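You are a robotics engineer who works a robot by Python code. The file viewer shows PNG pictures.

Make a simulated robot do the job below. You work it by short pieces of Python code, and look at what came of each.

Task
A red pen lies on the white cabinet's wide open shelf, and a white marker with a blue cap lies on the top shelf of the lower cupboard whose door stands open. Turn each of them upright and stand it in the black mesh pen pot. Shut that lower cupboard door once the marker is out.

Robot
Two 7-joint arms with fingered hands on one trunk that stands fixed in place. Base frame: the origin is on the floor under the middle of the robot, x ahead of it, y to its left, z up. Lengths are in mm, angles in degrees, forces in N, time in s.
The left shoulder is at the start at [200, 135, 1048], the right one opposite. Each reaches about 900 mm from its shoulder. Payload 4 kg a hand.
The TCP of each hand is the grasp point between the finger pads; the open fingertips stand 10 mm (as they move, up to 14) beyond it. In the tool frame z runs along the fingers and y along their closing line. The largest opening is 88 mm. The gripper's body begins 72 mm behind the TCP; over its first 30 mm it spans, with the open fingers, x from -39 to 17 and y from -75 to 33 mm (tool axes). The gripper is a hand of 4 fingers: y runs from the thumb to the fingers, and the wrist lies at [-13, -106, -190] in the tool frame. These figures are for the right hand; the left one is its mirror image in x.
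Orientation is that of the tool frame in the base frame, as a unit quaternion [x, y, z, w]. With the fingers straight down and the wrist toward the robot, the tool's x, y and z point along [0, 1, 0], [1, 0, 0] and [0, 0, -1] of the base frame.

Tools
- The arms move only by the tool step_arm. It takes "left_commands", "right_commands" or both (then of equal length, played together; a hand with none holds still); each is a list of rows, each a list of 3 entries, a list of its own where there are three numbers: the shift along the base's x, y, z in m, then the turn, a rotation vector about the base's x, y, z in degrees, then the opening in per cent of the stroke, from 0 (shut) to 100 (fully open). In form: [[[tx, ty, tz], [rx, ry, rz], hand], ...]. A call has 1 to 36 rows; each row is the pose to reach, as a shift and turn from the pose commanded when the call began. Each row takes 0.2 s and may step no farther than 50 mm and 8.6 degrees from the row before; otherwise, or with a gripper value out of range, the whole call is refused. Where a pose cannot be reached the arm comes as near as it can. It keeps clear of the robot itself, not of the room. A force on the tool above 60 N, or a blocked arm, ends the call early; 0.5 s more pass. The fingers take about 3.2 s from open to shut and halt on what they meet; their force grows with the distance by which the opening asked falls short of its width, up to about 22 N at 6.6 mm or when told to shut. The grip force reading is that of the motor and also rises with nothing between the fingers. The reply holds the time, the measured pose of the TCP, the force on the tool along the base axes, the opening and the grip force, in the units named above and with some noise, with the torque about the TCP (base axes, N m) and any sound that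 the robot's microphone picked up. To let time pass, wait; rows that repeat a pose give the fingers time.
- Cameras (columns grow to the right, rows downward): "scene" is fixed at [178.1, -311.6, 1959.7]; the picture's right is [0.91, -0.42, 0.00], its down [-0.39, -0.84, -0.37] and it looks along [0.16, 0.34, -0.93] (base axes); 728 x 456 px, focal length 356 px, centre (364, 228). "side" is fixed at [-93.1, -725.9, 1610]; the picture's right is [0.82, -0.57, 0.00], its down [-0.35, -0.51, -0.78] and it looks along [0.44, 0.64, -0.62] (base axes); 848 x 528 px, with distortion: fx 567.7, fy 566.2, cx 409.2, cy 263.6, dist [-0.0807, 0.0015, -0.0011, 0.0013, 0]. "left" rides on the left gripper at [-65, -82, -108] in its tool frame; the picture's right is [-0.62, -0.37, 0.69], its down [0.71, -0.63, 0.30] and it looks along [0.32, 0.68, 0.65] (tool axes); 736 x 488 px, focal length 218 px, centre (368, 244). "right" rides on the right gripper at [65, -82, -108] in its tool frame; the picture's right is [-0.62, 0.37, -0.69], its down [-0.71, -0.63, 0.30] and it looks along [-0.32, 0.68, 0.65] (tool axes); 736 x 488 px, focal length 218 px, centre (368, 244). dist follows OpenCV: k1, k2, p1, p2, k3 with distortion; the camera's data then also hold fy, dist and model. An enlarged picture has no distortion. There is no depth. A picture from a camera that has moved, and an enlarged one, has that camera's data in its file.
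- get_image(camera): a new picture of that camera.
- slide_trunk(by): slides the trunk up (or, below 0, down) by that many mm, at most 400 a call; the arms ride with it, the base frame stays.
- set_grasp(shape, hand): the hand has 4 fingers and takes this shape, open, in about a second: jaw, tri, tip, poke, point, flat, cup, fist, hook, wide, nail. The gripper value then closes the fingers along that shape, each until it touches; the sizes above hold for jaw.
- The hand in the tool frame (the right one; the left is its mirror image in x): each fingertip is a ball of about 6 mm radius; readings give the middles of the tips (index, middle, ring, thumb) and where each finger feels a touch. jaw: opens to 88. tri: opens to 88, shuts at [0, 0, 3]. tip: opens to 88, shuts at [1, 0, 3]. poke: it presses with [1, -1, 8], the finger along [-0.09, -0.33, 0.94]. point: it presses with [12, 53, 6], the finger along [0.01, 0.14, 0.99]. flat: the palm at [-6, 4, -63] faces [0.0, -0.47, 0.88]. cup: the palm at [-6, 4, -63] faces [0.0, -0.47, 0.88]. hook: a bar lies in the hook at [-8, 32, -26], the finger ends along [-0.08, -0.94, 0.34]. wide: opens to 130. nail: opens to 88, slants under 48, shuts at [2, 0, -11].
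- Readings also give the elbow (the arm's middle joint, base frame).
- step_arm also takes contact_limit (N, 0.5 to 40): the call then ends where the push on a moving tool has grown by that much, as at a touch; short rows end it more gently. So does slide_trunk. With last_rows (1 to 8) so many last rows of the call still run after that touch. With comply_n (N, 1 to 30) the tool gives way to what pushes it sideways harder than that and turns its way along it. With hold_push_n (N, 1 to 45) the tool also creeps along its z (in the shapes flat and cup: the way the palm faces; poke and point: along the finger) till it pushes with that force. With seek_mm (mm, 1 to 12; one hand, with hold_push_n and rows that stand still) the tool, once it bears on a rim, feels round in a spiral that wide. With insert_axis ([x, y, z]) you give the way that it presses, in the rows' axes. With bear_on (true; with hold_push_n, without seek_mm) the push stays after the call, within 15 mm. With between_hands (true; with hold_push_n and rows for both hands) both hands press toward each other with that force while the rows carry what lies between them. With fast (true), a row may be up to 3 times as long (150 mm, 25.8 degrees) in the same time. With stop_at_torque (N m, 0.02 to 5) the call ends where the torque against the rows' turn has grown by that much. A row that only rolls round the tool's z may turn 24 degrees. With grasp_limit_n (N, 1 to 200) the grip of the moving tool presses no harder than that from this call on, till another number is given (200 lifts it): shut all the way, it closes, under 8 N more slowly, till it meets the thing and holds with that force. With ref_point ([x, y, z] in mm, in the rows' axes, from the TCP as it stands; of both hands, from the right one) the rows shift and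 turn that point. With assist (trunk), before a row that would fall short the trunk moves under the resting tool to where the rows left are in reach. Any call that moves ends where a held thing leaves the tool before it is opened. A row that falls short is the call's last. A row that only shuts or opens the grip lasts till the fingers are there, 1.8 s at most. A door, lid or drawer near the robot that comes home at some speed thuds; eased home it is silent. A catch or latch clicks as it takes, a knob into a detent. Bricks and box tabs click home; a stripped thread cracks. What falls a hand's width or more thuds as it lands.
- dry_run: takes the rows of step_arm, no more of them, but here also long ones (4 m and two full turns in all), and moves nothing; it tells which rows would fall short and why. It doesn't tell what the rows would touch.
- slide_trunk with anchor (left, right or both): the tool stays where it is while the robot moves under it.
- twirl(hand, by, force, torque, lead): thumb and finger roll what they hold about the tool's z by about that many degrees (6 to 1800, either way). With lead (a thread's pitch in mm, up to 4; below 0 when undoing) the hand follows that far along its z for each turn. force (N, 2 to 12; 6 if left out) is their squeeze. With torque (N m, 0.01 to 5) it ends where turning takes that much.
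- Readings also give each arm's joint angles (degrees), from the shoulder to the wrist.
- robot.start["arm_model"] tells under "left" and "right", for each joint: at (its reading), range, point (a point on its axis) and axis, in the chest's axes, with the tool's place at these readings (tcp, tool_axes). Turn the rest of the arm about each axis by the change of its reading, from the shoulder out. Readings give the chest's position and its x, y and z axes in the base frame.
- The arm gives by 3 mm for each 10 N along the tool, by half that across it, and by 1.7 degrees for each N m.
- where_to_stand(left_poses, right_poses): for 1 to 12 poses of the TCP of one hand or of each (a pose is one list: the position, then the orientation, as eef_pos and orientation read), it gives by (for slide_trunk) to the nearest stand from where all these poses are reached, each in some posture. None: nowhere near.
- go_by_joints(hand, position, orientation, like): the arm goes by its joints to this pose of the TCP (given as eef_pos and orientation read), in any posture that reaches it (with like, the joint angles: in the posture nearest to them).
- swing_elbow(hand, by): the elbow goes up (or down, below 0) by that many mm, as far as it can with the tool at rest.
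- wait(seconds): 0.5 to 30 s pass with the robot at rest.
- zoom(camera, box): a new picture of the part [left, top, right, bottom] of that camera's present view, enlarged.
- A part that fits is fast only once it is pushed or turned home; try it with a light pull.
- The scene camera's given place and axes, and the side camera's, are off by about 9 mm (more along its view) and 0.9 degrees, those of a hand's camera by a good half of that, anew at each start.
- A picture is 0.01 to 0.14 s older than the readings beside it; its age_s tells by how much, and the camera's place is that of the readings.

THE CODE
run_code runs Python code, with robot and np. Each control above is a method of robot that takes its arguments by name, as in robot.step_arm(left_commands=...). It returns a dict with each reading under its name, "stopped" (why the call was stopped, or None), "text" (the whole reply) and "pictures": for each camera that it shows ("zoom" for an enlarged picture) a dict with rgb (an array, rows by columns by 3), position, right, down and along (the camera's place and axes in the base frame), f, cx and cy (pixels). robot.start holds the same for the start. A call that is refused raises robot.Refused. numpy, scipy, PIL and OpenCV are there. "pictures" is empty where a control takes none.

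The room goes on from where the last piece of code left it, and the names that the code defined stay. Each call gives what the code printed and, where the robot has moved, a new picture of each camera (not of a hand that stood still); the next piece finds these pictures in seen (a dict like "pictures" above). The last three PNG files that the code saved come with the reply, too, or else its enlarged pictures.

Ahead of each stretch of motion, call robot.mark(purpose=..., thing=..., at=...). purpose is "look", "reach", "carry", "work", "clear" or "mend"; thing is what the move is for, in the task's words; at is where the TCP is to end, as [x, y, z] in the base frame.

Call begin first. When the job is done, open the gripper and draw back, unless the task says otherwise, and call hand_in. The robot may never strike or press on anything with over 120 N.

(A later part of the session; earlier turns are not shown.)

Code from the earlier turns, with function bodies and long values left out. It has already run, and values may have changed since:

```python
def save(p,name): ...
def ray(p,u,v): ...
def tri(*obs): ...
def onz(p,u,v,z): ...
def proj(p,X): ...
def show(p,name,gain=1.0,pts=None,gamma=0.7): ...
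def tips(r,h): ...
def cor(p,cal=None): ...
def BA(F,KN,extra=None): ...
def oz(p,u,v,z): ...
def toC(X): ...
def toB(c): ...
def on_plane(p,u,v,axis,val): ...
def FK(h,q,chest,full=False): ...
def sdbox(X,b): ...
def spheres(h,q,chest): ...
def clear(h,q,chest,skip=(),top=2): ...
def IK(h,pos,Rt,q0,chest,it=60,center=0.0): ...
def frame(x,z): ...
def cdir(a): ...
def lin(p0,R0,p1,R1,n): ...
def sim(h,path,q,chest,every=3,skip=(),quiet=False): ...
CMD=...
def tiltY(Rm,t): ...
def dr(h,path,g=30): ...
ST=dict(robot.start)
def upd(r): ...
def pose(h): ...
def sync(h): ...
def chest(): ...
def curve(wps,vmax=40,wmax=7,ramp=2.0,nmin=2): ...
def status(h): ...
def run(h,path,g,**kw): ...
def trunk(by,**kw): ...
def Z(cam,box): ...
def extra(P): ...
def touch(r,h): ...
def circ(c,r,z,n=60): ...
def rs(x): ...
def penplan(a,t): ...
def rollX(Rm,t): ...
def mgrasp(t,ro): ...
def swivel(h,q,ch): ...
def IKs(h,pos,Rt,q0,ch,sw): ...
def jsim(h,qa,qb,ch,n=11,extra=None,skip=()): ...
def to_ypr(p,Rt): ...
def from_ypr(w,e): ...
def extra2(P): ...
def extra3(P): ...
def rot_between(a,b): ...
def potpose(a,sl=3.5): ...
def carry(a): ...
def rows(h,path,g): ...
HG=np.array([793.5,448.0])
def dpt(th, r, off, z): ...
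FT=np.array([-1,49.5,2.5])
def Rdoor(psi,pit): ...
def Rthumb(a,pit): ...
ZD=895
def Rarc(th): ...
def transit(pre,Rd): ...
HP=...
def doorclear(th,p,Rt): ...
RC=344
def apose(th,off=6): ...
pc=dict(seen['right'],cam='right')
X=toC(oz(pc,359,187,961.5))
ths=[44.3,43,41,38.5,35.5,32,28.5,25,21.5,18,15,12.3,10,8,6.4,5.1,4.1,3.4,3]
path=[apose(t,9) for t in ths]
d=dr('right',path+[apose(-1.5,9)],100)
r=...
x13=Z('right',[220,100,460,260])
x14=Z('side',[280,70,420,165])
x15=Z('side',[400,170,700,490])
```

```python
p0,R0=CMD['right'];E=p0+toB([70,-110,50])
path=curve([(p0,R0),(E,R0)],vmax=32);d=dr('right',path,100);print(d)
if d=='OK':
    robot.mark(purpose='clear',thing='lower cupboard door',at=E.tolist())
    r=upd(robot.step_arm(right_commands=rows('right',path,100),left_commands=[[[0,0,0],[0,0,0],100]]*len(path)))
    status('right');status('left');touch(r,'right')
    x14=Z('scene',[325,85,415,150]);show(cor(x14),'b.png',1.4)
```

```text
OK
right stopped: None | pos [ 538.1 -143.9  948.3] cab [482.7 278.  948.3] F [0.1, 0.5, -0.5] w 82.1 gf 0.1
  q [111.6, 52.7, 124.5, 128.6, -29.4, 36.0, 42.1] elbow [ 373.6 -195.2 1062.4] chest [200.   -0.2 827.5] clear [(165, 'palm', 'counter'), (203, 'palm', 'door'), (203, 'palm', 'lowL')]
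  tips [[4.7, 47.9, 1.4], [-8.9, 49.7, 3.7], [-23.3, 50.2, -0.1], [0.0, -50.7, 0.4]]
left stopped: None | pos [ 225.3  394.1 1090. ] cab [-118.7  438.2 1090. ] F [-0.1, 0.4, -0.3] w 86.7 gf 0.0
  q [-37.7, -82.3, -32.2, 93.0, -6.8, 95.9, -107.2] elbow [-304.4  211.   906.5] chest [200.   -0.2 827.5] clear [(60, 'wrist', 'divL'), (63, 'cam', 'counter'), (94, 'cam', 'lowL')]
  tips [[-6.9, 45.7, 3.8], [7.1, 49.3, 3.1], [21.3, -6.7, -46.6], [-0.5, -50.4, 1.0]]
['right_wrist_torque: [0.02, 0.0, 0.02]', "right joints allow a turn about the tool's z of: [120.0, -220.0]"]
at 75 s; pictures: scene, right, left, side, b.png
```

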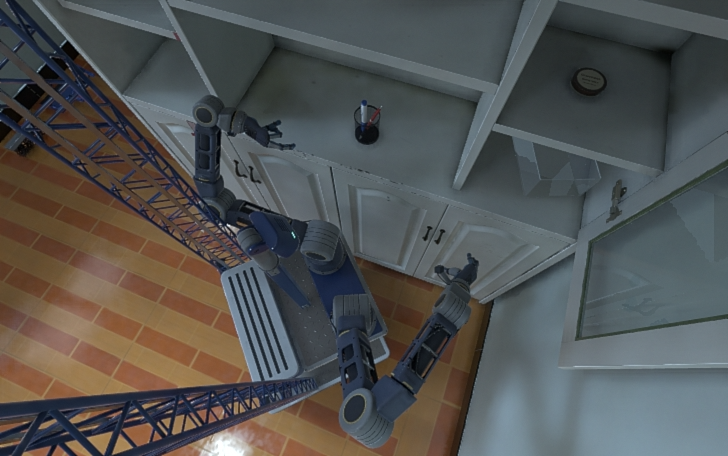

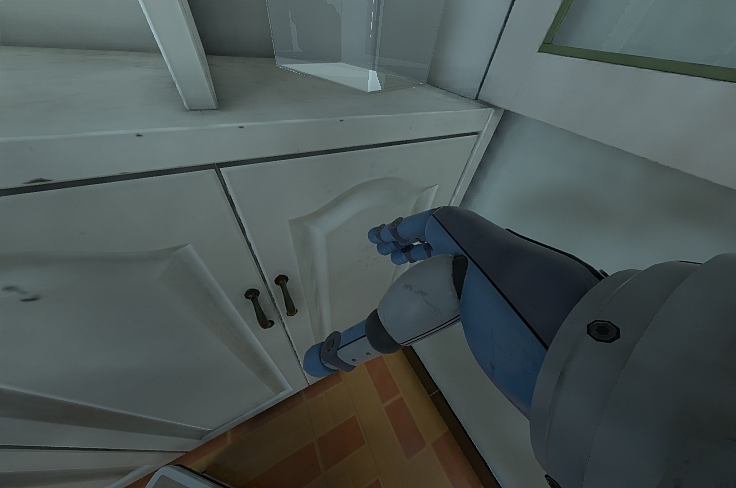

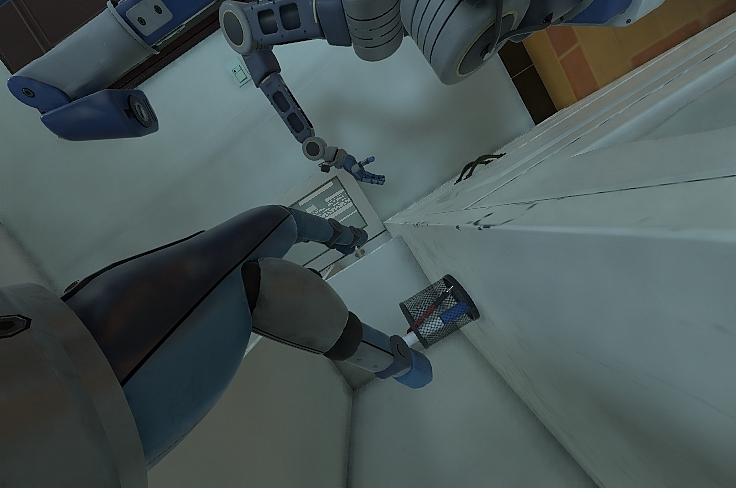

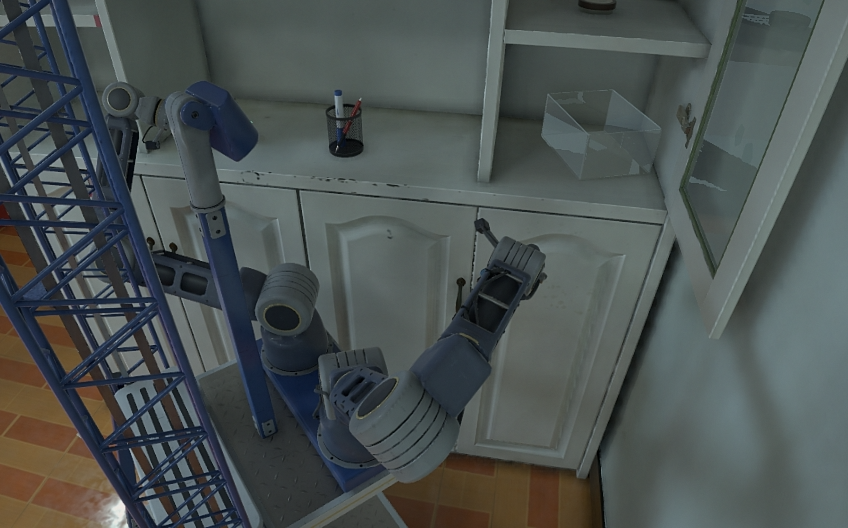

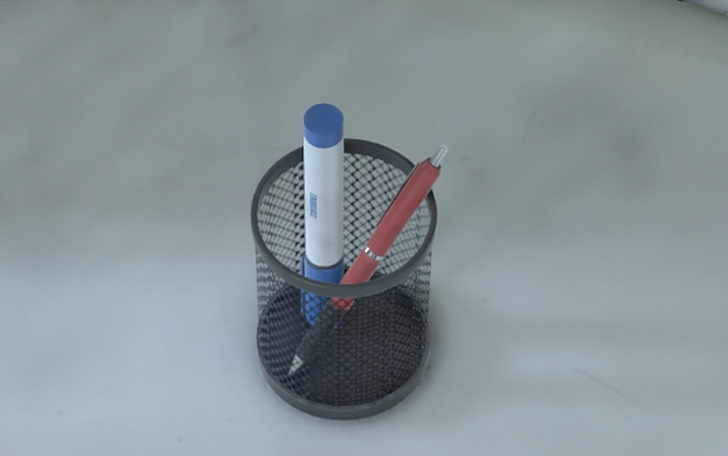

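Request:
hand_in()

```text
Handed in.
```

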